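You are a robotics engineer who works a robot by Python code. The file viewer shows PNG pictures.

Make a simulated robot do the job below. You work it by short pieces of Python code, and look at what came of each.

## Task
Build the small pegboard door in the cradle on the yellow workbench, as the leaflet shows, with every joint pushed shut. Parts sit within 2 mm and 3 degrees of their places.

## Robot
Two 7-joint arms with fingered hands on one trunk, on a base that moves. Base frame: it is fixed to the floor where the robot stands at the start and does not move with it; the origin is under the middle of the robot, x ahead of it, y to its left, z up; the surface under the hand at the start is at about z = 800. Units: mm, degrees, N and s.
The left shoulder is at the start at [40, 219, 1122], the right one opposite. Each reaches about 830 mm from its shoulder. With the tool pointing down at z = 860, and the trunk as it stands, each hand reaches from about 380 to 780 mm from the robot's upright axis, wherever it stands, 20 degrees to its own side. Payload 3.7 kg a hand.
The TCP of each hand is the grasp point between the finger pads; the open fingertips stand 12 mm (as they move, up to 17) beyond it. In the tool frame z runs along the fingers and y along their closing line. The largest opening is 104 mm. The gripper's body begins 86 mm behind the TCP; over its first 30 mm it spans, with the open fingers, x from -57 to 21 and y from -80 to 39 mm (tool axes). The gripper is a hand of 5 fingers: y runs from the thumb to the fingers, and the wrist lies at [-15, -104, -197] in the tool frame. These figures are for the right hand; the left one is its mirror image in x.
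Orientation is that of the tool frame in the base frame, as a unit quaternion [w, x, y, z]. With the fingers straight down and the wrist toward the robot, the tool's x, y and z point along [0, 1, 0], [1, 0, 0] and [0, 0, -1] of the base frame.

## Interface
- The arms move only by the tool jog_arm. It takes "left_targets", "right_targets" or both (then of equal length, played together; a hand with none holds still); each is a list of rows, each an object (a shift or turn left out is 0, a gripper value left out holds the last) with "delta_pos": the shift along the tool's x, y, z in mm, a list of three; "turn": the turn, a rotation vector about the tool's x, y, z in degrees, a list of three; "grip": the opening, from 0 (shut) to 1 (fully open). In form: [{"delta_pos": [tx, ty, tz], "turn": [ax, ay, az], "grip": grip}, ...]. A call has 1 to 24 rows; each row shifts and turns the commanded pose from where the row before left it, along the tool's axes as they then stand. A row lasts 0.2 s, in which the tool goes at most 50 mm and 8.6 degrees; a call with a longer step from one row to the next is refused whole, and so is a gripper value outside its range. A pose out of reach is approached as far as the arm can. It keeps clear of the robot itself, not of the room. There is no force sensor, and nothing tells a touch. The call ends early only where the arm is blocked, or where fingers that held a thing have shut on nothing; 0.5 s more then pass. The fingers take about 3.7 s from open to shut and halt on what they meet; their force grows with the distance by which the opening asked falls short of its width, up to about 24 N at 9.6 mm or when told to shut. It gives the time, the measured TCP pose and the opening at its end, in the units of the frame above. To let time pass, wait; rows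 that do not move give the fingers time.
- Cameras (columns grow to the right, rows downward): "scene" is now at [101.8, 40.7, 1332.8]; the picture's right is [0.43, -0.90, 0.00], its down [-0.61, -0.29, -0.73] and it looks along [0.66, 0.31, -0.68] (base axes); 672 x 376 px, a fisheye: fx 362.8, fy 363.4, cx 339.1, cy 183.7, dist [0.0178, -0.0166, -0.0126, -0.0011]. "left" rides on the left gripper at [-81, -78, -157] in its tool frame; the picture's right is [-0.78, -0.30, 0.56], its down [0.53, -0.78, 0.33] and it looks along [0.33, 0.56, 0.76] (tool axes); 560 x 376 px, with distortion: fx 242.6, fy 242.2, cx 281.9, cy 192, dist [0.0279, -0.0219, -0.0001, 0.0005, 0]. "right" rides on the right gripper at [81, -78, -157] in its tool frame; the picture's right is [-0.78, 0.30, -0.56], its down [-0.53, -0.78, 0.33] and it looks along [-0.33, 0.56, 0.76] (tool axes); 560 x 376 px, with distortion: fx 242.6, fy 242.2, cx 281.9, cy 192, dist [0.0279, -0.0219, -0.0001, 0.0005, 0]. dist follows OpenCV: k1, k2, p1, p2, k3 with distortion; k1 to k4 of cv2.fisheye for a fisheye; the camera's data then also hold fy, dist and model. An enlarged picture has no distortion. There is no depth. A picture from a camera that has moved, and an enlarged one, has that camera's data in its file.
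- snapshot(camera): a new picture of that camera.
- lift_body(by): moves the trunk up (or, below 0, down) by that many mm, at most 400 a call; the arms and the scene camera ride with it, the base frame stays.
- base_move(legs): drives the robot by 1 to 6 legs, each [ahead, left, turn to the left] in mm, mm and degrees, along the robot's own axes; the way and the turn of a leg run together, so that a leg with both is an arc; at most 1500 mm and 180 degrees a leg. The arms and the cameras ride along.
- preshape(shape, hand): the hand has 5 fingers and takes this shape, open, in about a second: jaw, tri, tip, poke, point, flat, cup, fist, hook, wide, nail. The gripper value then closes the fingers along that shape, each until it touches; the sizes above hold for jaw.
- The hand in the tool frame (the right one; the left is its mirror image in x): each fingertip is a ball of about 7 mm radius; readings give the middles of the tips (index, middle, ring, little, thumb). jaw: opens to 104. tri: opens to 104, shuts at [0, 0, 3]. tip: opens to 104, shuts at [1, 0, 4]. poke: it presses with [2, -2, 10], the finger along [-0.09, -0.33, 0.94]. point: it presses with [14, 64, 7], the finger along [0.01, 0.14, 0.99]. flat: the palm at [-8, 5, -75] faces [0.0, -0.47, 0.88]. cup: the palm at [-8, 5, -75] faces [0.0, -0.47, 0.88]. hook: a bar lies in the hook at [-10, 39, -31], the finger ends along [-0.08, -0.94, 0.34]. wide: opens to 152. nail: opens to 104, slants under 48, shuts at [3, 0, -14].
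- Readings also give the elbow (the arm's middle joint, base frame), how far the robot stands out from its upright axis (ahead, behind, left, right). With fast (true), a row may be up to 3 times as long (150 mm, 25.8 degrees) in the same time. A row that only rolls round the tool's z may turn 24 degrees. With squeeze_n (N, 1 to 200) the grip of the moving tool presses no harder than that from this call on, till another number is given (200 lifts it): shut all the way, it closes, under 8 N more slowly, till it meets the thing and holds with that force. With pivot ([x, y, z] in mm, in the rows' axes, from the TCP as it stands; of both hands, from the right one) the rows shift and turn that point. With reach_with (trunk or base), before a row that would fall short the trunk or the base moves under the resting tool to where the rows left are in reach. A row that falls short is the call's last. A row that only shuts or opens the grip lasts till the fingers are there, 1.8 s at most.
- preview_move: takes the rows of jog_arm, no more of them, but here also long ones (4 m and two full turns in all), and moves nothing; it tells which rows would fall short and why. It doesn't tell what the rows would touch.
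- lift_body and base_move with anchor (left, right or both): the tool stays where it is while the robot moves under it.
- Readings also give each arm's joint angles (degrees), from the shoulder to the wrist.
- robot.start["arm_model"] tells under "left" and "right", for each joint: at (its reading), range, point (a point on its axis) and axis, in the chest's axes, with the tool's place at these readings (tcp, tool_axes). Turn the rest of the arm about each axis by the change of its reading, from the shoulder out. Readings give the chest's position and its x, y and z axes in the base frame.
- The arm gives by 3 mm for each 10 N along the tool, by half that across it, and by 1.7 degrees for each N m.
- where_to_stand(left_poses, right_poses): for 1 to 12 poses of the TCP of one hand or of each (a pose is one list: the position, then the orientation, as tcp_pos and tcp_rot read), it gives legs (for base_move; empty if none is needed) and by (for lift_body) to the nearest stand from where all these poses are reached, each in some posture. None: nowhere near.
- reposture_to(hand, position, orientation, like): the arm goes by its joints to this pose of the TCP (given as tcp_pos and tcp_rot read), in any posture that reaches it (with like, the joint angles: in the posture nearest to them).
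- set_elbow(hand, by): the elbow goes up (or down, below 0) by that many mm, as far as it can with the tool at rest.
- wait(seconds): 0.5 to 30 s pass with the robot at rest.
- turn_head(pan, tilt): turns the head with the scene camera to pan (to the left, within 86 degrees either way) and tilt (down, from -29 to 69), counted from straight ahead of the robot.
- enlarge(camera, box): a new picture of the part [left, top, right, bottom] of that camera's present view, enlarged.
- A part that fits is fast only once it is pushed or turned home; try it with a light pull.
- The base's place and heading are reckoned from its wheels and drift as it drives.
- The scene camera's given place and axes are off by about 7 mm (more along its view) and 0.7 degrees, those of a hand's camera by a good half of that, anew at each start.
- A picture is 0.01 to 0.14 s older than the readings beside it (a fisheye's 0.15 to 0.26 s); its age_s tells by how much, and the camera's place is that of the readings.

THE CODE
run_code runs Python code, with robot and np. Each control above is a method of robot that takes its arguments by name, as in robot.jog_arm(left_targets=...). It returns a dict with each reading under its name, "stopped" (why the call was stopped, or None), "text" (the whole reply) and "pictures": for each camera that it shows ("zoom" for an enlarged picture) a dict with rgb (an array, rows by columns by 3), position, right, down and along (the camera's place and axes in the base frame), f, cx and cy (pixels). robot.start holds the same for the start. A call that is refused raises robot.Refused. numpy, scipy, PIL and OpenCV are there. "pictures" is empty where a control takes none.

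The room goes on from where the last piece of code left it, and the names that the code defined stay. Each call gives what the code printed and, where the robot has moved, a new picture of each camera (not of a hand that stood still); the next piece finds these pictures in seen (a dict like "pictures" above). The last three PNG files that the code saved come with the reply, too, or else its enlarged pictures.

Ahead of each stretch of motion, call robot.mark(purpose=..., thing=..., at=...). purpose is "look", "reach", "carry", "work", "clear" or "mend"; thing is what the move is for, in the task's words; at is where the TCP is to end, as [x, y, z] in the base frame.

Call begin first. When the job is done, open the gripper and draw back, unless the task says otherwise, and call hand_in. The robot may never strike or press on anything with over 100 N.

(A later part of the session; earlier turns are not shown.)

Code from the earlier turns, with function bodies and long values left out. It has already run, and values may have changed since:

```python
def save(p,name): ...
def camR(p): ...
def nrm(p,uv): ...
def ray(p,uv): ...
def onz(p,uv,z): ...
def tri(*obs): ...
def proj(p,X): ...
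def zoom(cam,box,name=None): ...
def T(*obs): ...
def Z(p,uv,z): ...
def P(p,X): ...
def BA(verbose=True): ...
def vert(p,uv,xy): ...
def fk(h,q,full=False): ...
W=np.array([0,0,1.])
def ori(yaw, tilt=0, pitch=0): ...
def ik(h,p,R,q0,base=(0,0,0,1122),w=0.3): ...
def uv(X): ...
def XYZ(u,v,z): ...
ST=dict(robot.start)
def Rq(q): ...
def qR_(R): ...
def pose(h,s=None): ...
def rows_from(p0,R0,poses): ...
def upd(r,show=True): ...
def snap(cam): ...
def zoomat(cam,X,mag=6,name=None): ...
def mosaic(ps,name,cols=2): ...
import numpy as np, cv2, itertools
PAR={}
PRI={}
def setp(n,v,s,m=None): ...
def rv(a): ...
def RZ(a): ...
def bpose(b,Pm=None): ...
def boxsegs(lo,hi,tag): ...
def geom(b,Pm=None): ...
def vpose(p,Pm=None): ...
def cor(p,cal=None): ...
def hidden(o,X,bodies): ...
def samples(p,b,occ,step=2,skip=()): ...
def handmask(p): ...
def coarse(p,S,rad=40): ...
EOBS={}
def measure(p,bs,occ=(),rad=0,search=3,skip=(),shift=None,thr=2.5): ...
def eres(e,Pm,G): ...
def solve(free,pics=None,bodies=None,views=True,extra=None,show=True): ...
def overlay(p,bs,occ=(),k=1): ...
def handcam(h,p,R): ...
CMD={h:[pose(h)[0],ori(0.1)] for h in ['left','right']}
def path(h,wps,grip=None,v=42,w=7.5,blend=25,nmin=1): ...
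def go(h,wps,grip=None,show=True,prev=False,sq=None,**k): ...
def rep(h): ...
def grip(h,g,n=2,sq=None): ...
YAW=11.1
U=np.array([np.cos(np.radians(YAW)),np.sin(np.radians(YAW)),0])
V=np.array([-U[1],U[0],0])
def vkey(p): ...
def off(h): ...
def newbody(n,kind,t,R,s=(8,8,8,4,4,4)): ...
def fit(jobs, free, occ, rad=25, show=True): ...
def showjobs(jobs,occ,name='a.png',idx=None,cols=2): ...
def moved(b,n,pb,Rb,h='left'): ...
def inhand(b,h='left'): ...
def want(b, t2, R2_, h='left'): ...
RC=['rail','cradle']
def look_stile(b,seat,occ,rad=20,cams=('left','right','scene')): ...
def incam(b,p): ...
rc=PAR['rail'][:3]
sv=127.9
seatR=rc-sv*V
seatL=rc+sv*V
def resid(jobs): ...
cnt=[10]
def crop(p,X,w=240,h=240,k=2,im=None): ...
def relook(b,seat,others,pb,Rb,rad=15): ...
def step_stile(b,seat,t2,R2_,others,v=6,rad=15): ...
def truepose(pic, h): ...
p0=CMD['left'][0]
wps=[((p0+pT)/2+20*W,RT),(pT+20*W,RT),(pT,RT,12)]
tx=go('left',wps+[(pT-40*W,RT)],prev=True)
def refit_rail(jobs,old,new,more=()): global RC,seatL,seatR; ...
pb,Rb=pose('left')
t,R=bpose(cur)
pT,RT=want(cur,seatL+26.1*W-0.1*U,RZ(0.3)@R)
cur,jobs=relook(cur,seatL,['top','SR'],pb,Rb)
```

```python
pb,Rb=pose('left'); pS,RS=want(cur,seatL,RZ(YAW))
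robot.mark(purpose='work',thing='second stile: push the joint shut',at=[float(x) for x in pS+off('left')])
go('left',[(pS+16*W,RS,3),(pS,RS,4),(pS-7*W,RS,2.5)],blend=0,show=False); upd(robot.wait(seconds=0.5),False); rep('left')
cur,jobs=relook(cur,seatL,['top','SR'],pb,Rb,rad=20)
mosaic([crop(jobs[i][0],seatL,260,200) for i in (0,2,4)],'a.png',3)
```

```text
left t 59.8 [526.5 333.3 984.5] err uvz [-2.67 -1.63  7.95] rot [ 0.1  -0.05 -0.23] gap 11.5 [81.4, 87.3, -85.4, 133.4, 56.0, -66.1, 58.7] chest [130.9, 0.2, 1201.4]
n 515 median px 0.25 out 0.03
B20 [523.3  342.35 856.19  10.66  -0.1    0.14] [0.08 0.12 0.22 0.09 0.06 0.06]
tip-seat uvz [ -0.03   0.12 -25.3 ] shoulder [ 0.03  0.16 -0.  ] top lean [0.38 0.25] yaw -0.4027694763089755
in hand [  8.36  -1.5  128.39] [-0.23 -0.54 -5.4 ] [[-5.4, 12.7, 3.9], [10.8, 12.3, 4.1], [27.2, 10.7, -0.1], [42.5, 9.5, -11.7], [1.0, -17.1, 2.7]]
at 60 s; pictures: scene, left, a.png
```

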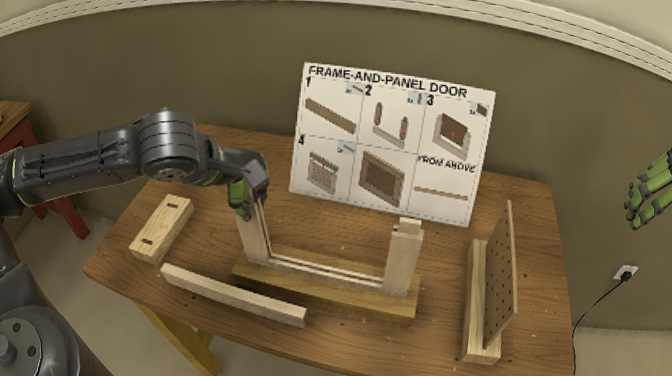

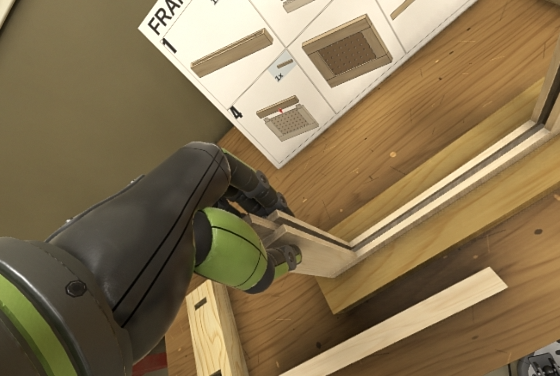

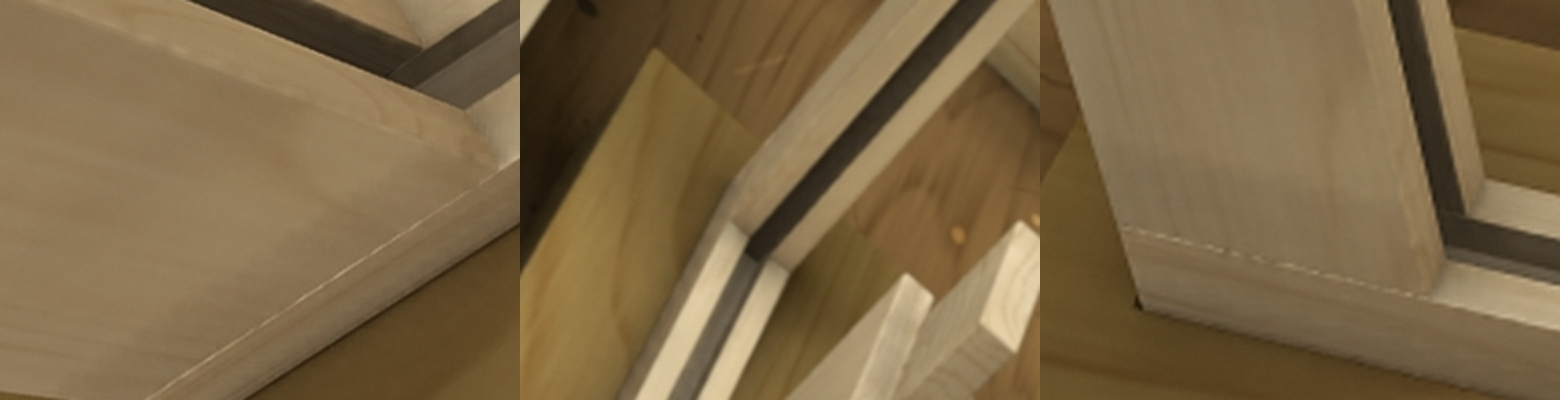

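```python
pb,Rb=pose('left')
go('left',[(pS+2.5*W,RS,3)],show=False); upd(robot.wait(seconds=0.5),False); rep('left')
prev=jobs
cur,jobs=relook(cur,seatL,['top','SR'],pb,Rb,rad=10)
mosaic([crop(J[i][0],seatL,260,200) for J in (prev,jobs) for i in (0,2,4)],'a.png',3)
newbody('r21','rail',*bpose('rail2'),s=(1,1,2,.3,1,1))
for j in jobs: EOBS.pop((id(j[0]),'rail2'))
fit([(j[0],['cradle'],['r21']+j[2]) for j in jobs],['r21',cur],['r21','cradle',cur,'SR','top'],rad=0);print('rail end up',(bpose('r21')[0]+128*bpose('r21')[1][:,1]-seatL)[2])
go('left',[(pS-4*W,RS,3)],show=False);go('left',[(pS-1*W,RS,3)])
pn=PAR['panel'][:3];gP=pn-24*W-1.5*V-3*U;oP=XYZ(-3.5,-0.7,2)
p0=CMD['left'][0]
wps=[(p0+95*W,RS,25),(seatR-oP+230*W,ori(YAW-60)),(gP-oP+120*W,ori(YAW-90)),(gP-oP+60*W,ori(YAW-90),25)]
tx=go('left',wps+[(gP-oP,ori(YAW-90)),(gP-oP+230*W,ori(YAW-90)),(rc+330*W,ori(YAW-5)),(rc+130*W,ori(YAW-5))],prev=True);print(tx)
```

```text
left t 61.6 [526.8 334.  988.9] err uvz [-2.24 -1.    2.85] rot [ 0.01  0.46 -0.14] gap 11.3 [81.8, 87.4, -84.7, 133.4, 57.4, -66.9, 58.0] chest [132.6, 0.2, 1201.7]
n 519 median px 0.23 out 0.03
B21 [523.33 342.79 859.29  10.33  -0.04  -0.19] [0.08 0.12 0.2  0.09 0.05 0.05]
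tip-seat uvz [  0.24   0.56 -22.19] shoulder [0.15 0.58 3.11] top lean [-0.51  0.1 ] yaw -0.7318227520914604
in hand [  8.43  -0.64 129.67] [-1.06 -0.35 -4.98] [[-5.4, 12.7, 3.9], [10.8, 12.3, 4.1], [27.2, 10.7, -0.1], [42.5, 9.5, -11.7], [1.0, -17.1, 2.7]]
n 520 median px 0.19 out 0.02
r21 [547.96 217.16 856.48  10.98  -0.22   0.21] [0.22 0.13 0.37 0.11 0.19 0.3 ]
B21 [523.53 342.91 859.25  10.33  -0.04  -0.13] [0.09 0.12 0.21 0.09 0.06 0.05]
rail end up -0.19875768094004798
left t 63.1 [527.4 333.9 985.3] err uvz [-1.67 -1.22  2.75] rot [-0.01  0.3  -0.22] gap 11.3 [81.2, 87.4, -84.8, 133.3, 56.7, -66.4, 58.3] chest [132.1, 1.0, 1201.5]
('every row is in reach\nleft fingertips at the last pose, as now bent (base frame): [[559.0, 211.0, 984.0], [556.0, 228.0, 984.0], [552.0, 244.0, 988.0], [550.0, 259.0, 1000.0], [528.0, 215.0, 985.0]]', 42)
at 63 s; pictures: scene, a.png
```

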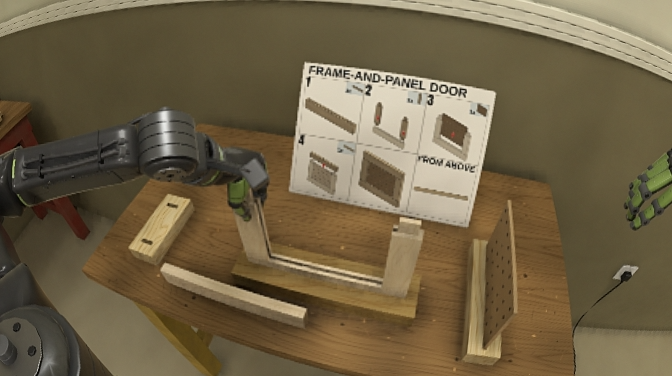

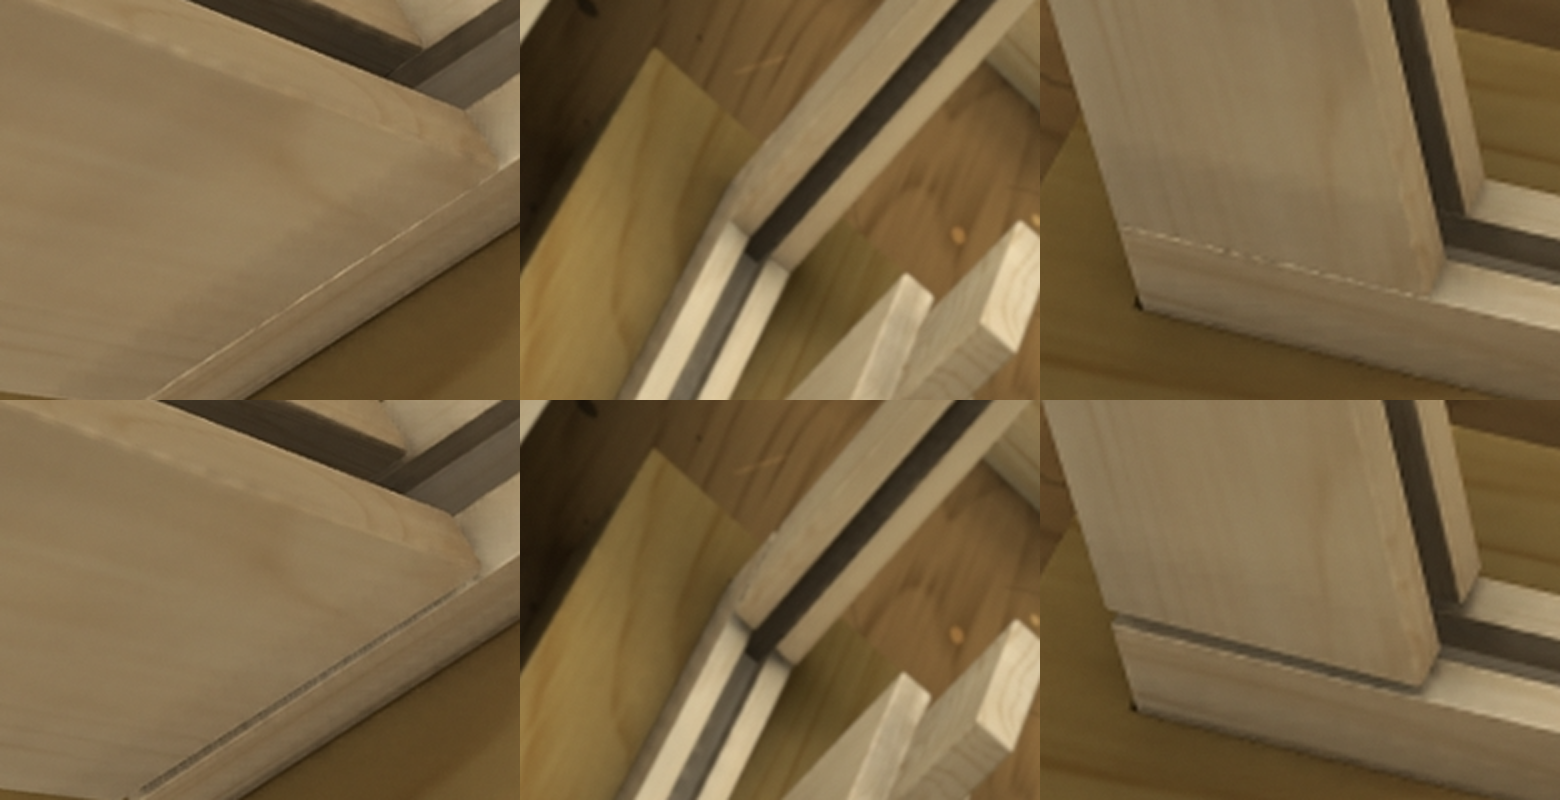

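```python
newbody('B22','stile',seatL,RZ(YAW));jobs=look_stile('B22',seatL,RC+['B22','SR','top'],rad=8);cur='B22';cnt[0]=22
robot.mark(purpose='mend',thing='second stile: lift clear and press home again',at=[float(x) for x in pS+off('left')])
pb,Rb=pose('left')
go('left',[(pS+27*W,RS,6)],show=False); upd(robot.wait(seconds=0.5),False); rep('left')
cur,jobs=relook(cur,seatL,['top','SR'],pb,Rb,rad=12)
jobs[-1]=(jobs[-1][0],RC,['SR'])
jobs+=[(zoomat(c,seatR+h*W),RC,['SR']) for c,h in [('scene',140),('right',140),('right',20),('left',20)]]
refit_rail(jobs,'rail2','rail3',['top','panel']);print(uv(PAR['SR'][:3]-seatR),uv(PAR[cur][:3]-seatL))
```

```text
n 516 median px 0.21 out 0.02
B22 [523.34 342.81 856.22  10.22  -0.05  -0.07] [0.08 0.12 0.22 0.1  0.06 0.06]
tip-seat uvz [  0.19   0.58 -25.27] shoulder [0.16 0.6  0.03] top lean [-0.18  0.13] yaw -0.8491342093235374
in hand [  8.63  -1.61 129.16] [-0.78 -0.35 -4.95] [[-5.4, 12.7, 3.9], [10.8, 12.3, 4.1], [27.2, 10.7, -0.1], [42.5, 9.5, -11.7], [1.0, -17.1, 2.7]]
left t 65.1 [ 526.5  334.4 1012.5] err uvz [-2.46 -0.55  1.95] rot [ 0.15  0.27 -0.22] gap 11.3 [83.9, 87.5, -81.3, 133.5, 61.9, -70.3, 55.9] chest [130.7, 0.9, 1200.6]
n 569 median px 0.29 out 0.04
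B23 [523.24 345.23 883.32  10.28   0.83  -0.61] [0.07 0.11 0.17 0.08 0.05 0.05]
tip-seat uvz [0.81 3.35 1.84] shoulder [ 0.53  2.99 27.13] top lean [-1.63 -2.14] yaw -0.7850820836315222
in hand [ 10.1   -0.65 129.28] [-1.26  0.38 -5.02] [[-5.4, 12.7, 3.9], [10.8, 12.3, 4.1], [27.2, 10.7, -0.1], [42.5, 9.5, -11.7], [1.0, -17.1, 2.7]]
n 875 median px 0.24 out 0.03
rail3 [548.08 217.25 856.22  11.1   -0.    -0.38] [0.06 0.1  0.13 0.03 0.06 0.27]
B23 [523.46 345.33 883.35  10.26   0.86  -0.53] [0.08 0.11 0.17 0.08 0.05 0.05]
SR [ 572.83   91.83  856.66 -168.23   -0.02    0.1 ] [0.09 0.1  0.16 0.12 0.05 0.05]
[0.15 0.06 0.43] [ 0.5   2.52 27.14]
at 65 s; pictures: scene, left, a.png
```

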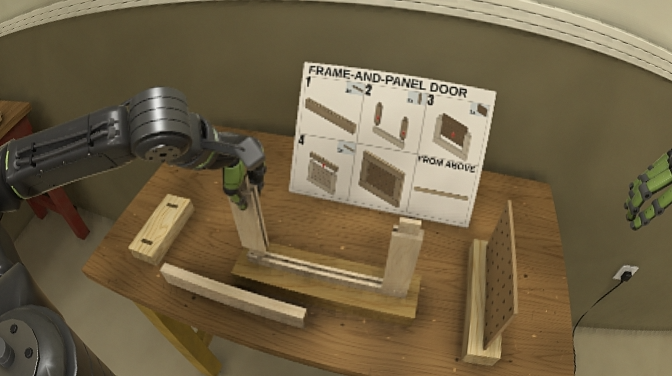

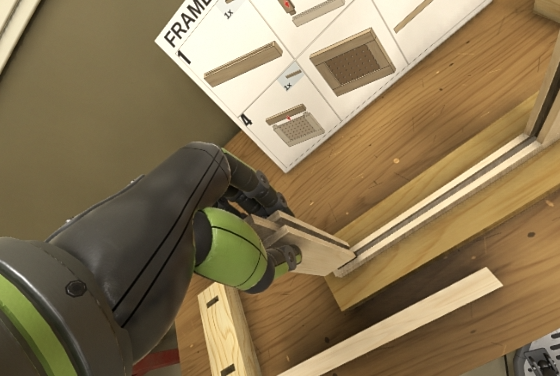

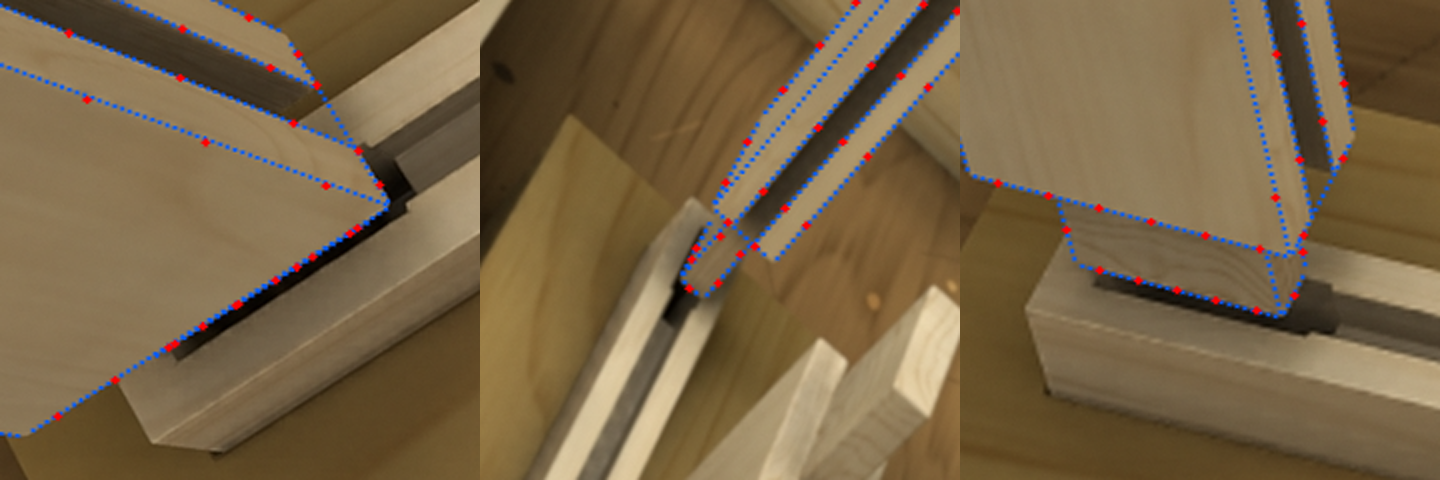

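```python
pb,Rb=pose('left'); pT,RT=want(cur,seatL+26.1*W,RZ(YAW))
go('left',[(pT,RT,0.5),(pT-4.5*W,RT,1.5)],blend=0,w=0.6,show=False); upd(robot.wait(seconds=0.5),False); rep('left')
cur,jobs=relook(cur,seatL,['top','SR'],pb,Rb)
```

```text
left t 67.5 [ 527.4  332.4 1009. ] err uvz [-2.82 -2.12  3.85] rot [-0.1   0.06 -0.33] gap 11.0 [83.3, 87.4, -81.5, 133.0, 61.8, -69.4, 56.9] chest [130.3, 0.6, 1200.6]
n 558 median px 0.21 out 0.03
B24 [524.02 340.57 880.17  10.48  -0.34   0.08] [0.07 0.11 0.18 0.08 0.05 0.05]
tip-seat uvz [ 0.1  -2.41 -1.35] shoulder [ 0.13 -2.25 23.95] top lean [0.21 0.89] yaw -0.5892079809924127
in hand [ 10.02  -0.42 128.75] [-0.89  0.3  -4.47] [[-8.4, 12.7, 3.7], [10.8, 12.3, 4.1], [27.2, 10.7, -0.1], [42.5, 9.5, -11.7], [0.1, -17.5, 2.4]]
at 67 s; pictures: scene, left, a.png
```

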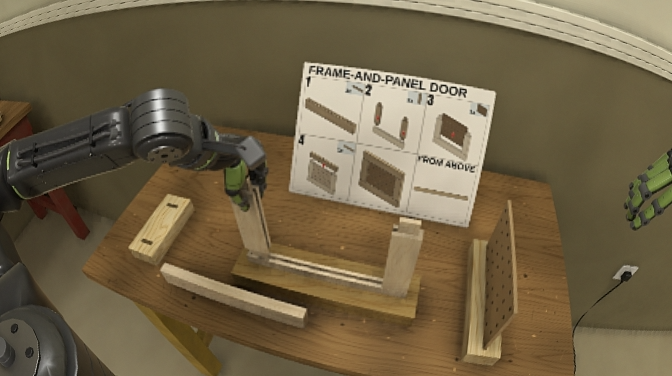

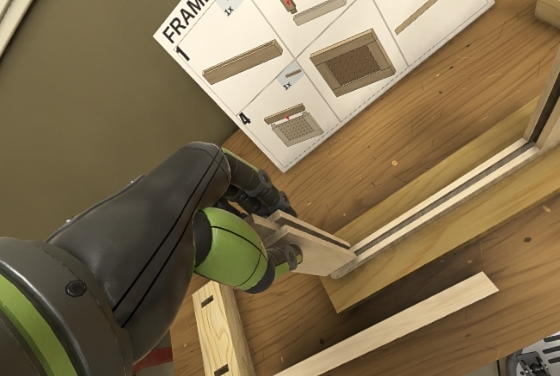

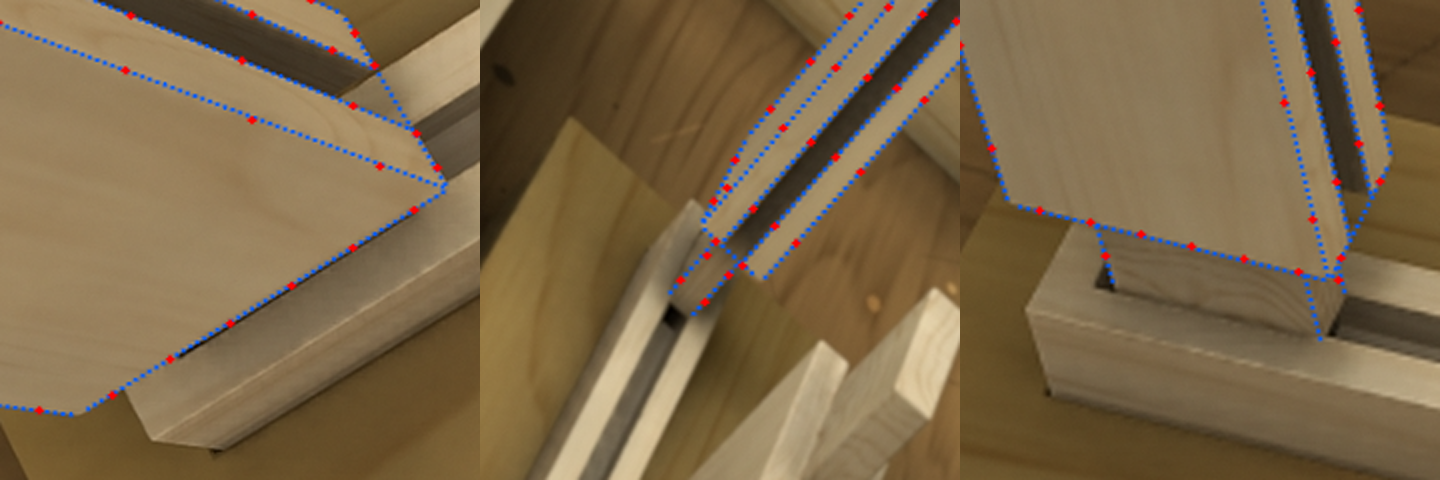

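```python
pb,Rb=pose('left'); p0,R0_=CMD['left']
go('left',[(p0+2.5*W+0.5*V,R0_,2),(p0+2.5*W+2.2*V,R0_,1),(p0-2*W+2.2*V,R0_,1.5)],blend=0,show=False); upd(robot.wait(seconds=0.5),False); rep('left')
cur,jobs=relook(cur,seatL,['top','SR'],pb,Rb)
```

```text
left t 69.5 [ 527.5  335.3 1003.9] err uvz [-2.16 -1.49  0.75] rot [-0.15  0.31 -0.33] gap 11.1 [82.7, 87.8, -81.7, 132.9, 61.5, -68.7, 56.7] chest [130.8, 0.9, 1200.6]
n 538 median px 0.21 out 0.04
B25 [523.57 343.16 875.73  11.54  -0.31   0.01] [0.08 0.11 0.19 0.09 0.05 0.05]
tip-seat uvz [ 0.19  0.23 -5.78] shoulder [ 0.19  0.37 19.52] top lean [0.03 0.82] yaw 0.4745091308705298
in hand [  9.91  -0.46 128.09] [-1.21  0.38 -5.54] [[-5.2, 12.8, 3.7], [12.1, 11.5, 3.7], [25.8, 9.7, 0.6], [42.5, 9.5, -11.7], [0.1, -17.5, 2.4]]
at 70 s; pictures: scene, left, a.png
```

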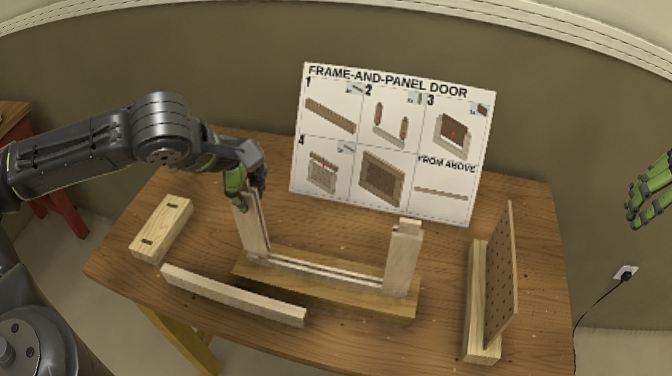

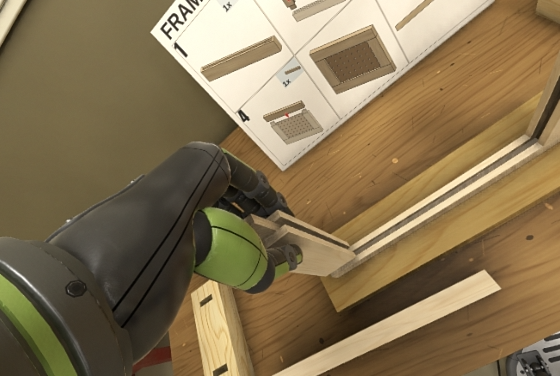

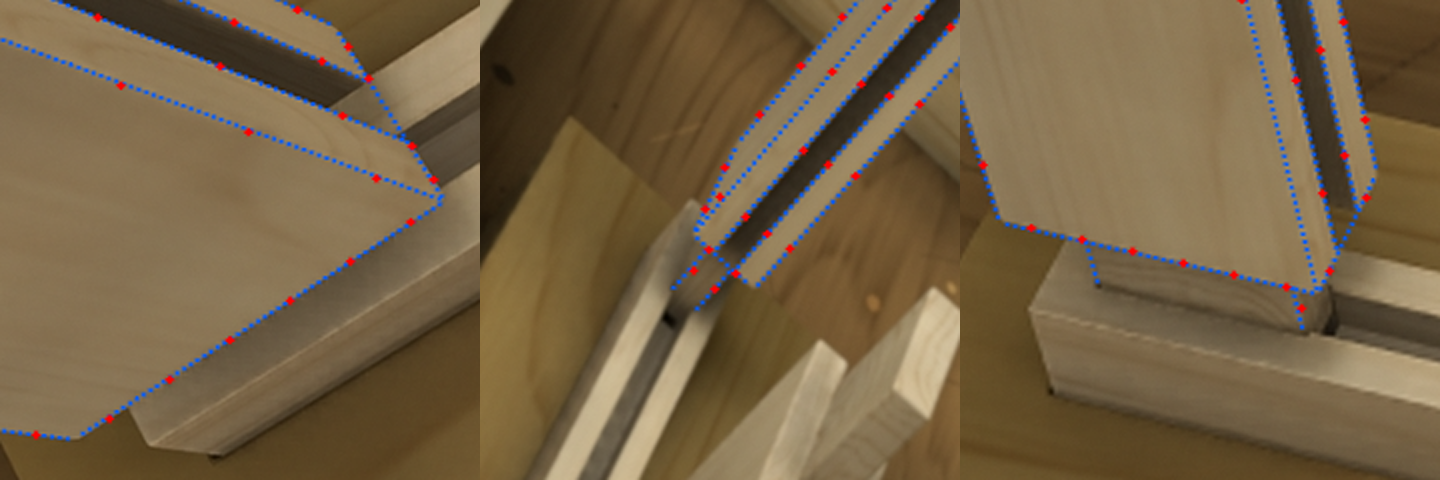

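```python
pb,Rb=pose('left'); p0,RS=CMD['left']; pS=p0-19.5*W-0.5*V
robot.mark(purpose='work',thing='second stile: push the joint shut',at=[float(x) for x in pS+off('left')])
out=[]
for dz,v in [(1.5,4),(-11,2.5),(1.0,3)]:
    pb,Rb=pose('left')
    go('left',[(pS+dz*W,RS,v)],show=False); upd(robot.wait(seconds=0.5),False); rep('left')
    cur,jobs=relook(cur,seatL,['top','SR'],pb,Rb,rad=12); out+=[crop(jobs[i][0],seatL,260,160) for i in (0,2,4)]
mosaic(out,'a.png',3)
```

```text
left t 71.6 [527.6 335.2 987.3] err uvz [-2.08 -1.11  2.15] rot [-0.15  0.31 -0.33] gap 11.3 [80.3, 87.7, -83.3, 132.9, 58.0, -66.2, 58.4] chest [130.7, 0.8, 1200.6]
n 519 median px 0.25 out 0.04
B26 [523.29 342.92 857.22  11.74  -0.44   0.3 ] [0.08 0.12 0.2  0.09 0.05 0.05]
tip-seat uvz [ -0.26  -0.   -24.29] shoulder [-0.13  0.19  1.01] top lean [0.77 1.17] yaw 0.6739858777774828
in hand [  9.84  -0.82 130.  ] [-0.93  0.23 -5.74] [[-5.2, 12.8, 3.7], [11.4, 12.0, 2.9], [26.8, 10.0, -1.3], [42.5, 9.5, -11.7], [0.1, -17.5, 2.4]]
left t 73.7 [528.1 334.1 984.7] err uvz [-1.8  -2.28 12.05] rot [-0.01 -0.44 -0.33] gap 11.7 [79.4, 87.5, -83.6, 132.8, 56.4, -65.3, 59.1] chest [129.6, -0.4, 1201.2]
n 520 median px 0.21 out 0.04
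B27 [523.64 343.07 856.26  11.7   -0.04   0.24] [0.08 0.11 0.22 0.1  0.06 0.06]
tip-seat uvz [  0.13   0.25 -25.25] shoulder [0.24 0.27 0.05] top lean [0.63 0.11] yaw 0.6357538866481605
in hand [ 10.61  -2.53 128.37] [-0.22  0.47 -5.7 ] [[-5.2, 12.8, 3.7], [11.4, 12.0, 2.9], [25.9, 10.8, -2.1], [42.5, 9.5, -11.7], [0.1, -17.5, 2.4]]
left t 75.5 [527.2 335.4 985.7] err uvz [-2.44 -0.83  1.05] rot [-0.07  0.22 -0.17] gap 11.6 [79.7, 87.7, -83.0, 133.0, 57.6, -66.1, 58.6] chest [131.9, 0.4, 1201.8]
n 517 median px 0.21 out 0.02
B28 [523.41 343.01 856.4    9.98  -0.41   0.29] [0.08 0.12 0.21 0.09 0.06 0.05]
tip-seat uvz [ -0.13   0.07 -25.11] shoulder [0.   0.25 0.19] top lean [0.79 1.06] yaw -1.0815190559140149
in hand [  9.48  -0.49 129.23] [-0.83  0.21 -3.82] [[-6.7, 13.0, 4.2], [11.4, 12.0, 2.9], [25.9, 12.4, -1.8], [42.5, 9.5, -11.7], [0.1, -17.5, 2.4]]
at 76 s; pictures: scene, left, a.png
```

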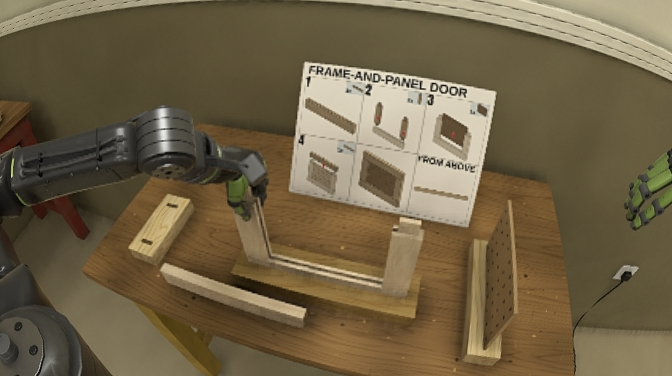

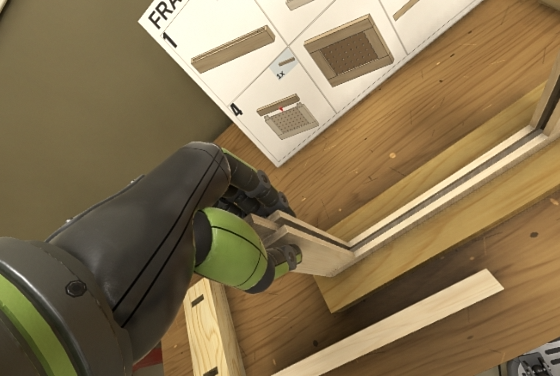

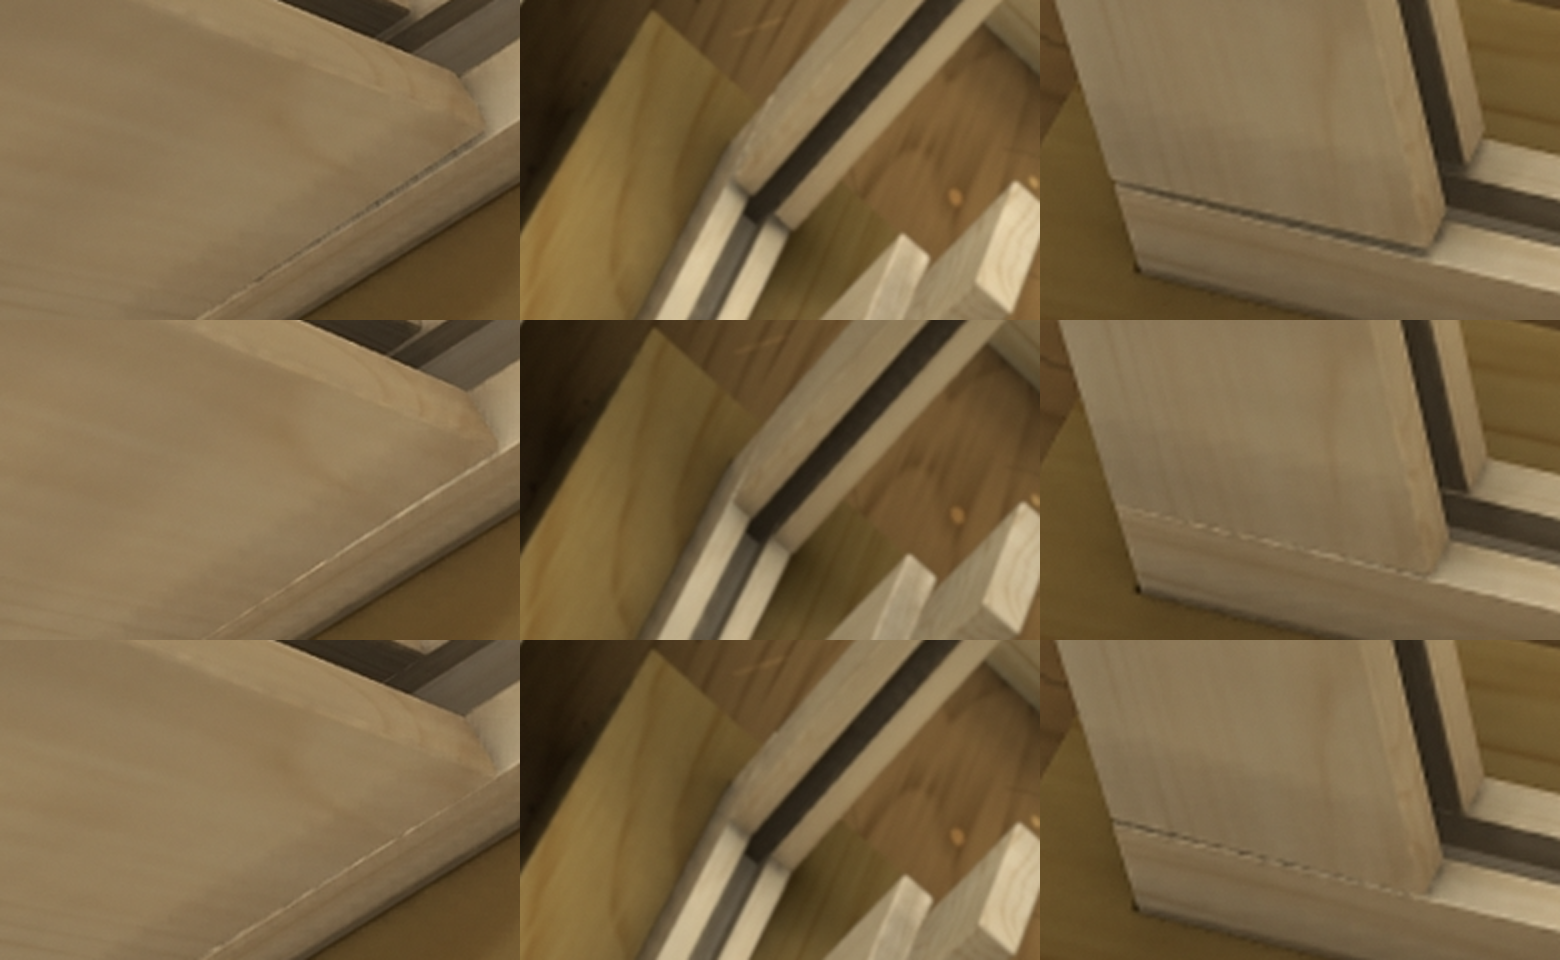

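```python
robot.mark(purpose='clear',thing='second stile',at=[float(x) for x in pS+95*W])
go('left',[(pS-1*W-0.6*U-0.8*V,RS,3)],show=False)
r=grip('left',0.45,1)
robot.mark(purpose='reach',thing='pegboard panel',at=[float(x) for x in gP])
p0=CMD['left'][0]
wps=[(p0+100*W,RS,25),(seatR-oP+235*W,ori(YAW-60)),(gP-oP+125*W,ori(YAW-90)),(gP-oP+60*W,ori(YAW-90),25)]
tx=go('left',wps+[(gP-oP,ori(YAW-90))],prev=True);print(tx)
if 'every row' in tx[0]: r=go('left',wps,blend=20)
print(ST['left_elbow'])
```

```text
None
left t 77.3 [527.5 334.2 985.2] err uvz [-1.77 -1.27  2.55] rot [-0.05  0.38 -0.42] gap 46.7 [79.6, 87.5, -83.1, 133.0, 57.4, -66.1, 58.9] chest [131.7, 0.3, 1201.8]
[[-7.2, 30.8, 4.3], [10.7, 30.2, 3.7], [27.8, 31.8, -0.1], [42.0, 33.3, -12.4], [0.0, -32.2, 3.3]]
('every row is in reach\nleft fingertips at the last pose, as now bent (base frame): [[631.0, -106.0, 947.0], [648.0, -102.0, 947.0], [664.0, -100.0, 950.0], [679.0, -99.0, 962.0], [626.0, -43.0, 948.0]]', 21)
left t 82.5 [ 632.3  -74.8 1011.1] err uvz [-3.9  -1.27  2.64] rot [-0.31  0.38 -0.19] gap 46.4 [82.7, 15.3, -77.8, 80.6, 91.7, -63.0, -16.8] chest [134.4, -1.8, 1201.0]
[477.6, 282.8, 1167.1]
at 82 s; pictures: scene, left
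```

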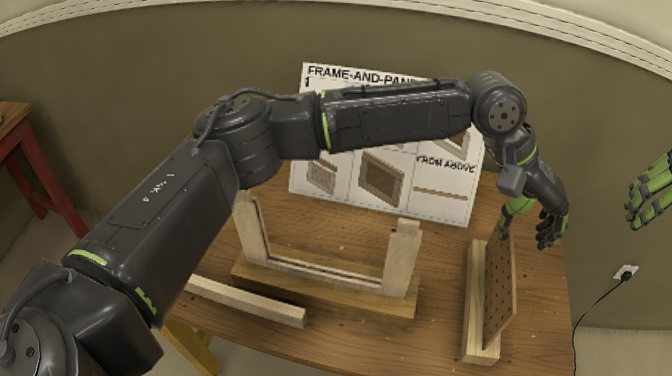

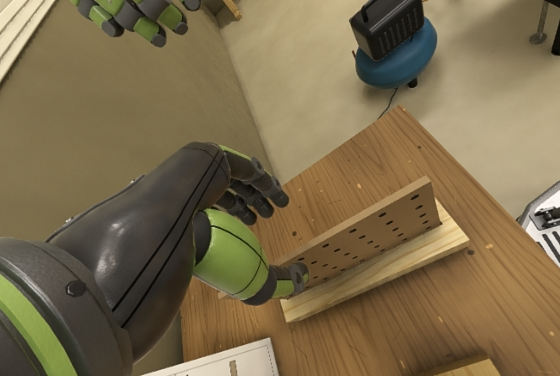

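```python
jb=[(zoomat('left',pn-70*W-80*U,2.5),['phold','panel'],[])];fit(jb,[],['phold','panel']);resid(jb)
p,R=truepose(jb[0][0],'left');print(p,pose('left')[0],R.T@(pn-p))
oP=(p+pose('left')[0])/2-CMD['left'][0]
r=go('left',[(gP-oP,ori(YAW-90-1))],v=25)
p,R=pose('left');print('panel in tool',R.T@(pn-p),ST['left_elbow'])
r=grip('left',0.0,2)
newbody('P1','panel',*bpose('panel'));occ=['P1','phold']
jobs=[(zoomat('left',pn-70*W-80*U,2),['phold'],['P1']),(zoomat('right',pn-80*W-40*U,4),['phold'],['P1']),(zoomat('scene',pn-80*W-40*U,4),['phold'],['P1'])]
fit(jobs,['P1'],occ,rad=10);print(PAR['panel']);showjobs(jobs,occ)
```

```text
n 37 median px 0.14 out 0.00
left [-1.3  -0.94  0.42  0.06 -0.01 -0.13] [('phold', 0.16), ('panel', 0.1)]
[ 633.11  -76.18 1011.85] [ 632.3  -74.8 1011.1] [ 3.16 -3.85 37.34]
left t 83.6 [631.2 -74.4 949.5] err uvz [-5.04 -1.98  2.06] rot [ 0.01  0.11 -0.46] gap 46.4 [77.7, 15.5, -81.2, 79.6, 89.6, -58.0, -20.6] chest [133.7, -2.4, 1200.3]
panel in tool [  4.32  -1.58 -24.97] [474.6, 286.0, 1134.9]
None
left t 86.2 [631.3 -74.2 949.4] err uvz [-4.9  -1.81  1.96] rot [ 0.13  0.1  -0.58] gap 0.0 [77.7, 15.4, -81.2, 79.4, 89.8, -58.1, -21.0] chest [134.0, -2.4, 1200.3]
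[[-6.7, 4.2, 3.8], [10.2, 4.1, 3.3], [28.5, 2.6, 0.0], [42.9, 1.1, -11.8], [-1.4, -10.5, 3.1]]
n 154 median px 0.14 out 0.01
P1 [634.22 -69.85 974.52 101.32  -0.08   0.87] [0.18 0.18 0.3  0.07 0.1  0.1 ]
[635.24 -72.12 974.46 101.14  -0.01   0.03]
at 86 s; pictures: scene, left, a.png
```

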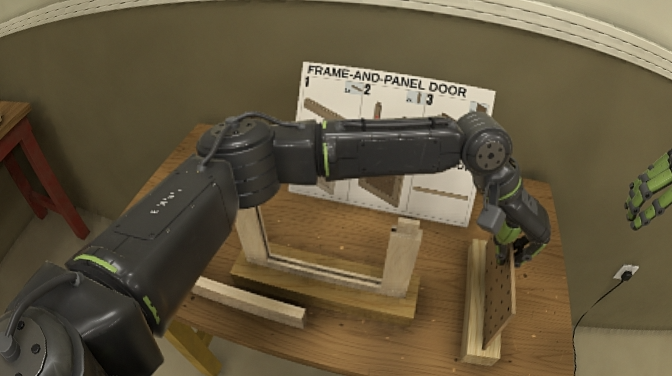

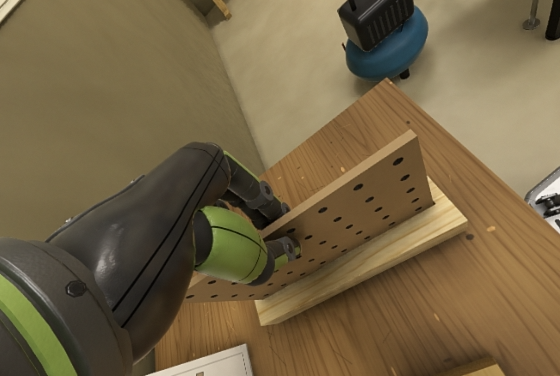

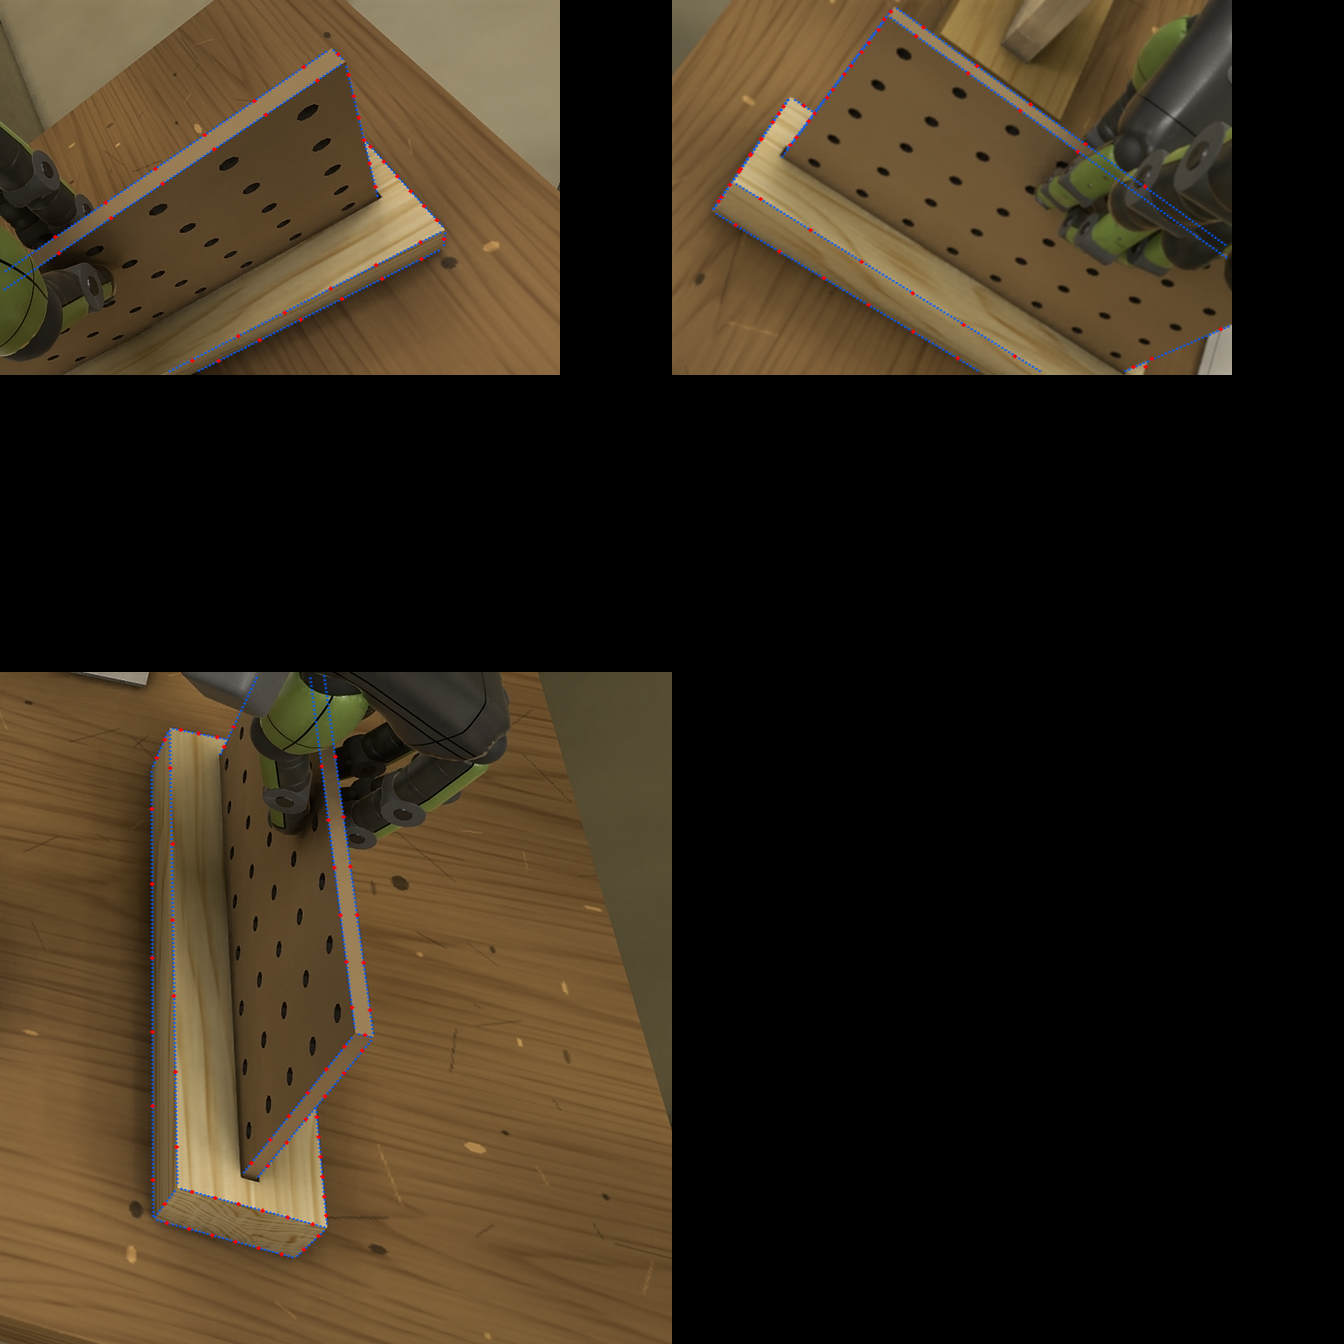

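```python
robot.mark(purpose='carry',thing='pegboard panel',at=[float(x) for x in rc+132*W-4*V])
p0=CMD['left'][0].copy();pb,Rb=pose('left');Rr=CMD['left'][1]
r=go('left',[(p0+8*W-1.5*V,Rr,8),(p0+35*W-1.5*V,Rr,12),(p0+70*W-1.5*V,Rr,25)],blend=10);upd(robot.wait(seconds=0.5),False)
moved('P1','P2',pb,Rb);occ=['P2','phold'];c=PAR['P2'][:3]
jobs=[(zoomat('left',c-90*W-60*U,2),['phold'],['P2']),(zoomat('right',c-130*W-40*U,3.5),['phold'],['P2']),(zoomat('scene',c-120*W-40*U,3.5),['phold'],['P2'])]
fit(jobs,['P2'],occ,rad=15)
PRI['d_panel']=(PAR['d_panel'].copy(),np.array([.02,.05,5]));fit(jobs,['P2','d_panel'],occ,rad=0);inhand('P2');showjobs(jobs,occ)
```

```text
left t 87.8 [ 631.7  -75.4 1019.8] err uvz [-4.74 -1.56  2.36] rot [ 0.26  0.32 -0.  ] gap 0.0 [84.8, 15.3, -78.6, 80.3, 93.9, -63.5, -17.6] chest [134.6, -2.0, 1199.5]
n 126 median px 0.20 out 0.06
P2 [ 637.19  -74.86 1040.1   100.55    0.01    0.05] [0.24 0.27 0.35 0.12 0.11 0.1 ]
n 129 median px 0.21 out 0.05
P2 [ 637.19  -75.86 1040.82  100.09   -0.03   -0.26] [0.24 0.26 0.37 0.12 0.11 0.1 ]
d_panel [  6.04 224.06 164.59] [0.02 0.05 0.59]
in hand [  5.73   1.82 -19.96] [  -0.55    0.   -179.99] [[-7.2, 5.3, 5.0], [10.3, 4.6, 3.2], [26.4, 1.1, 0.2], [42.4, 0.2, -11.6], [-2.2, -10.5, 2.1]]
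at 88 s; pictures: scene, left, a.png
```

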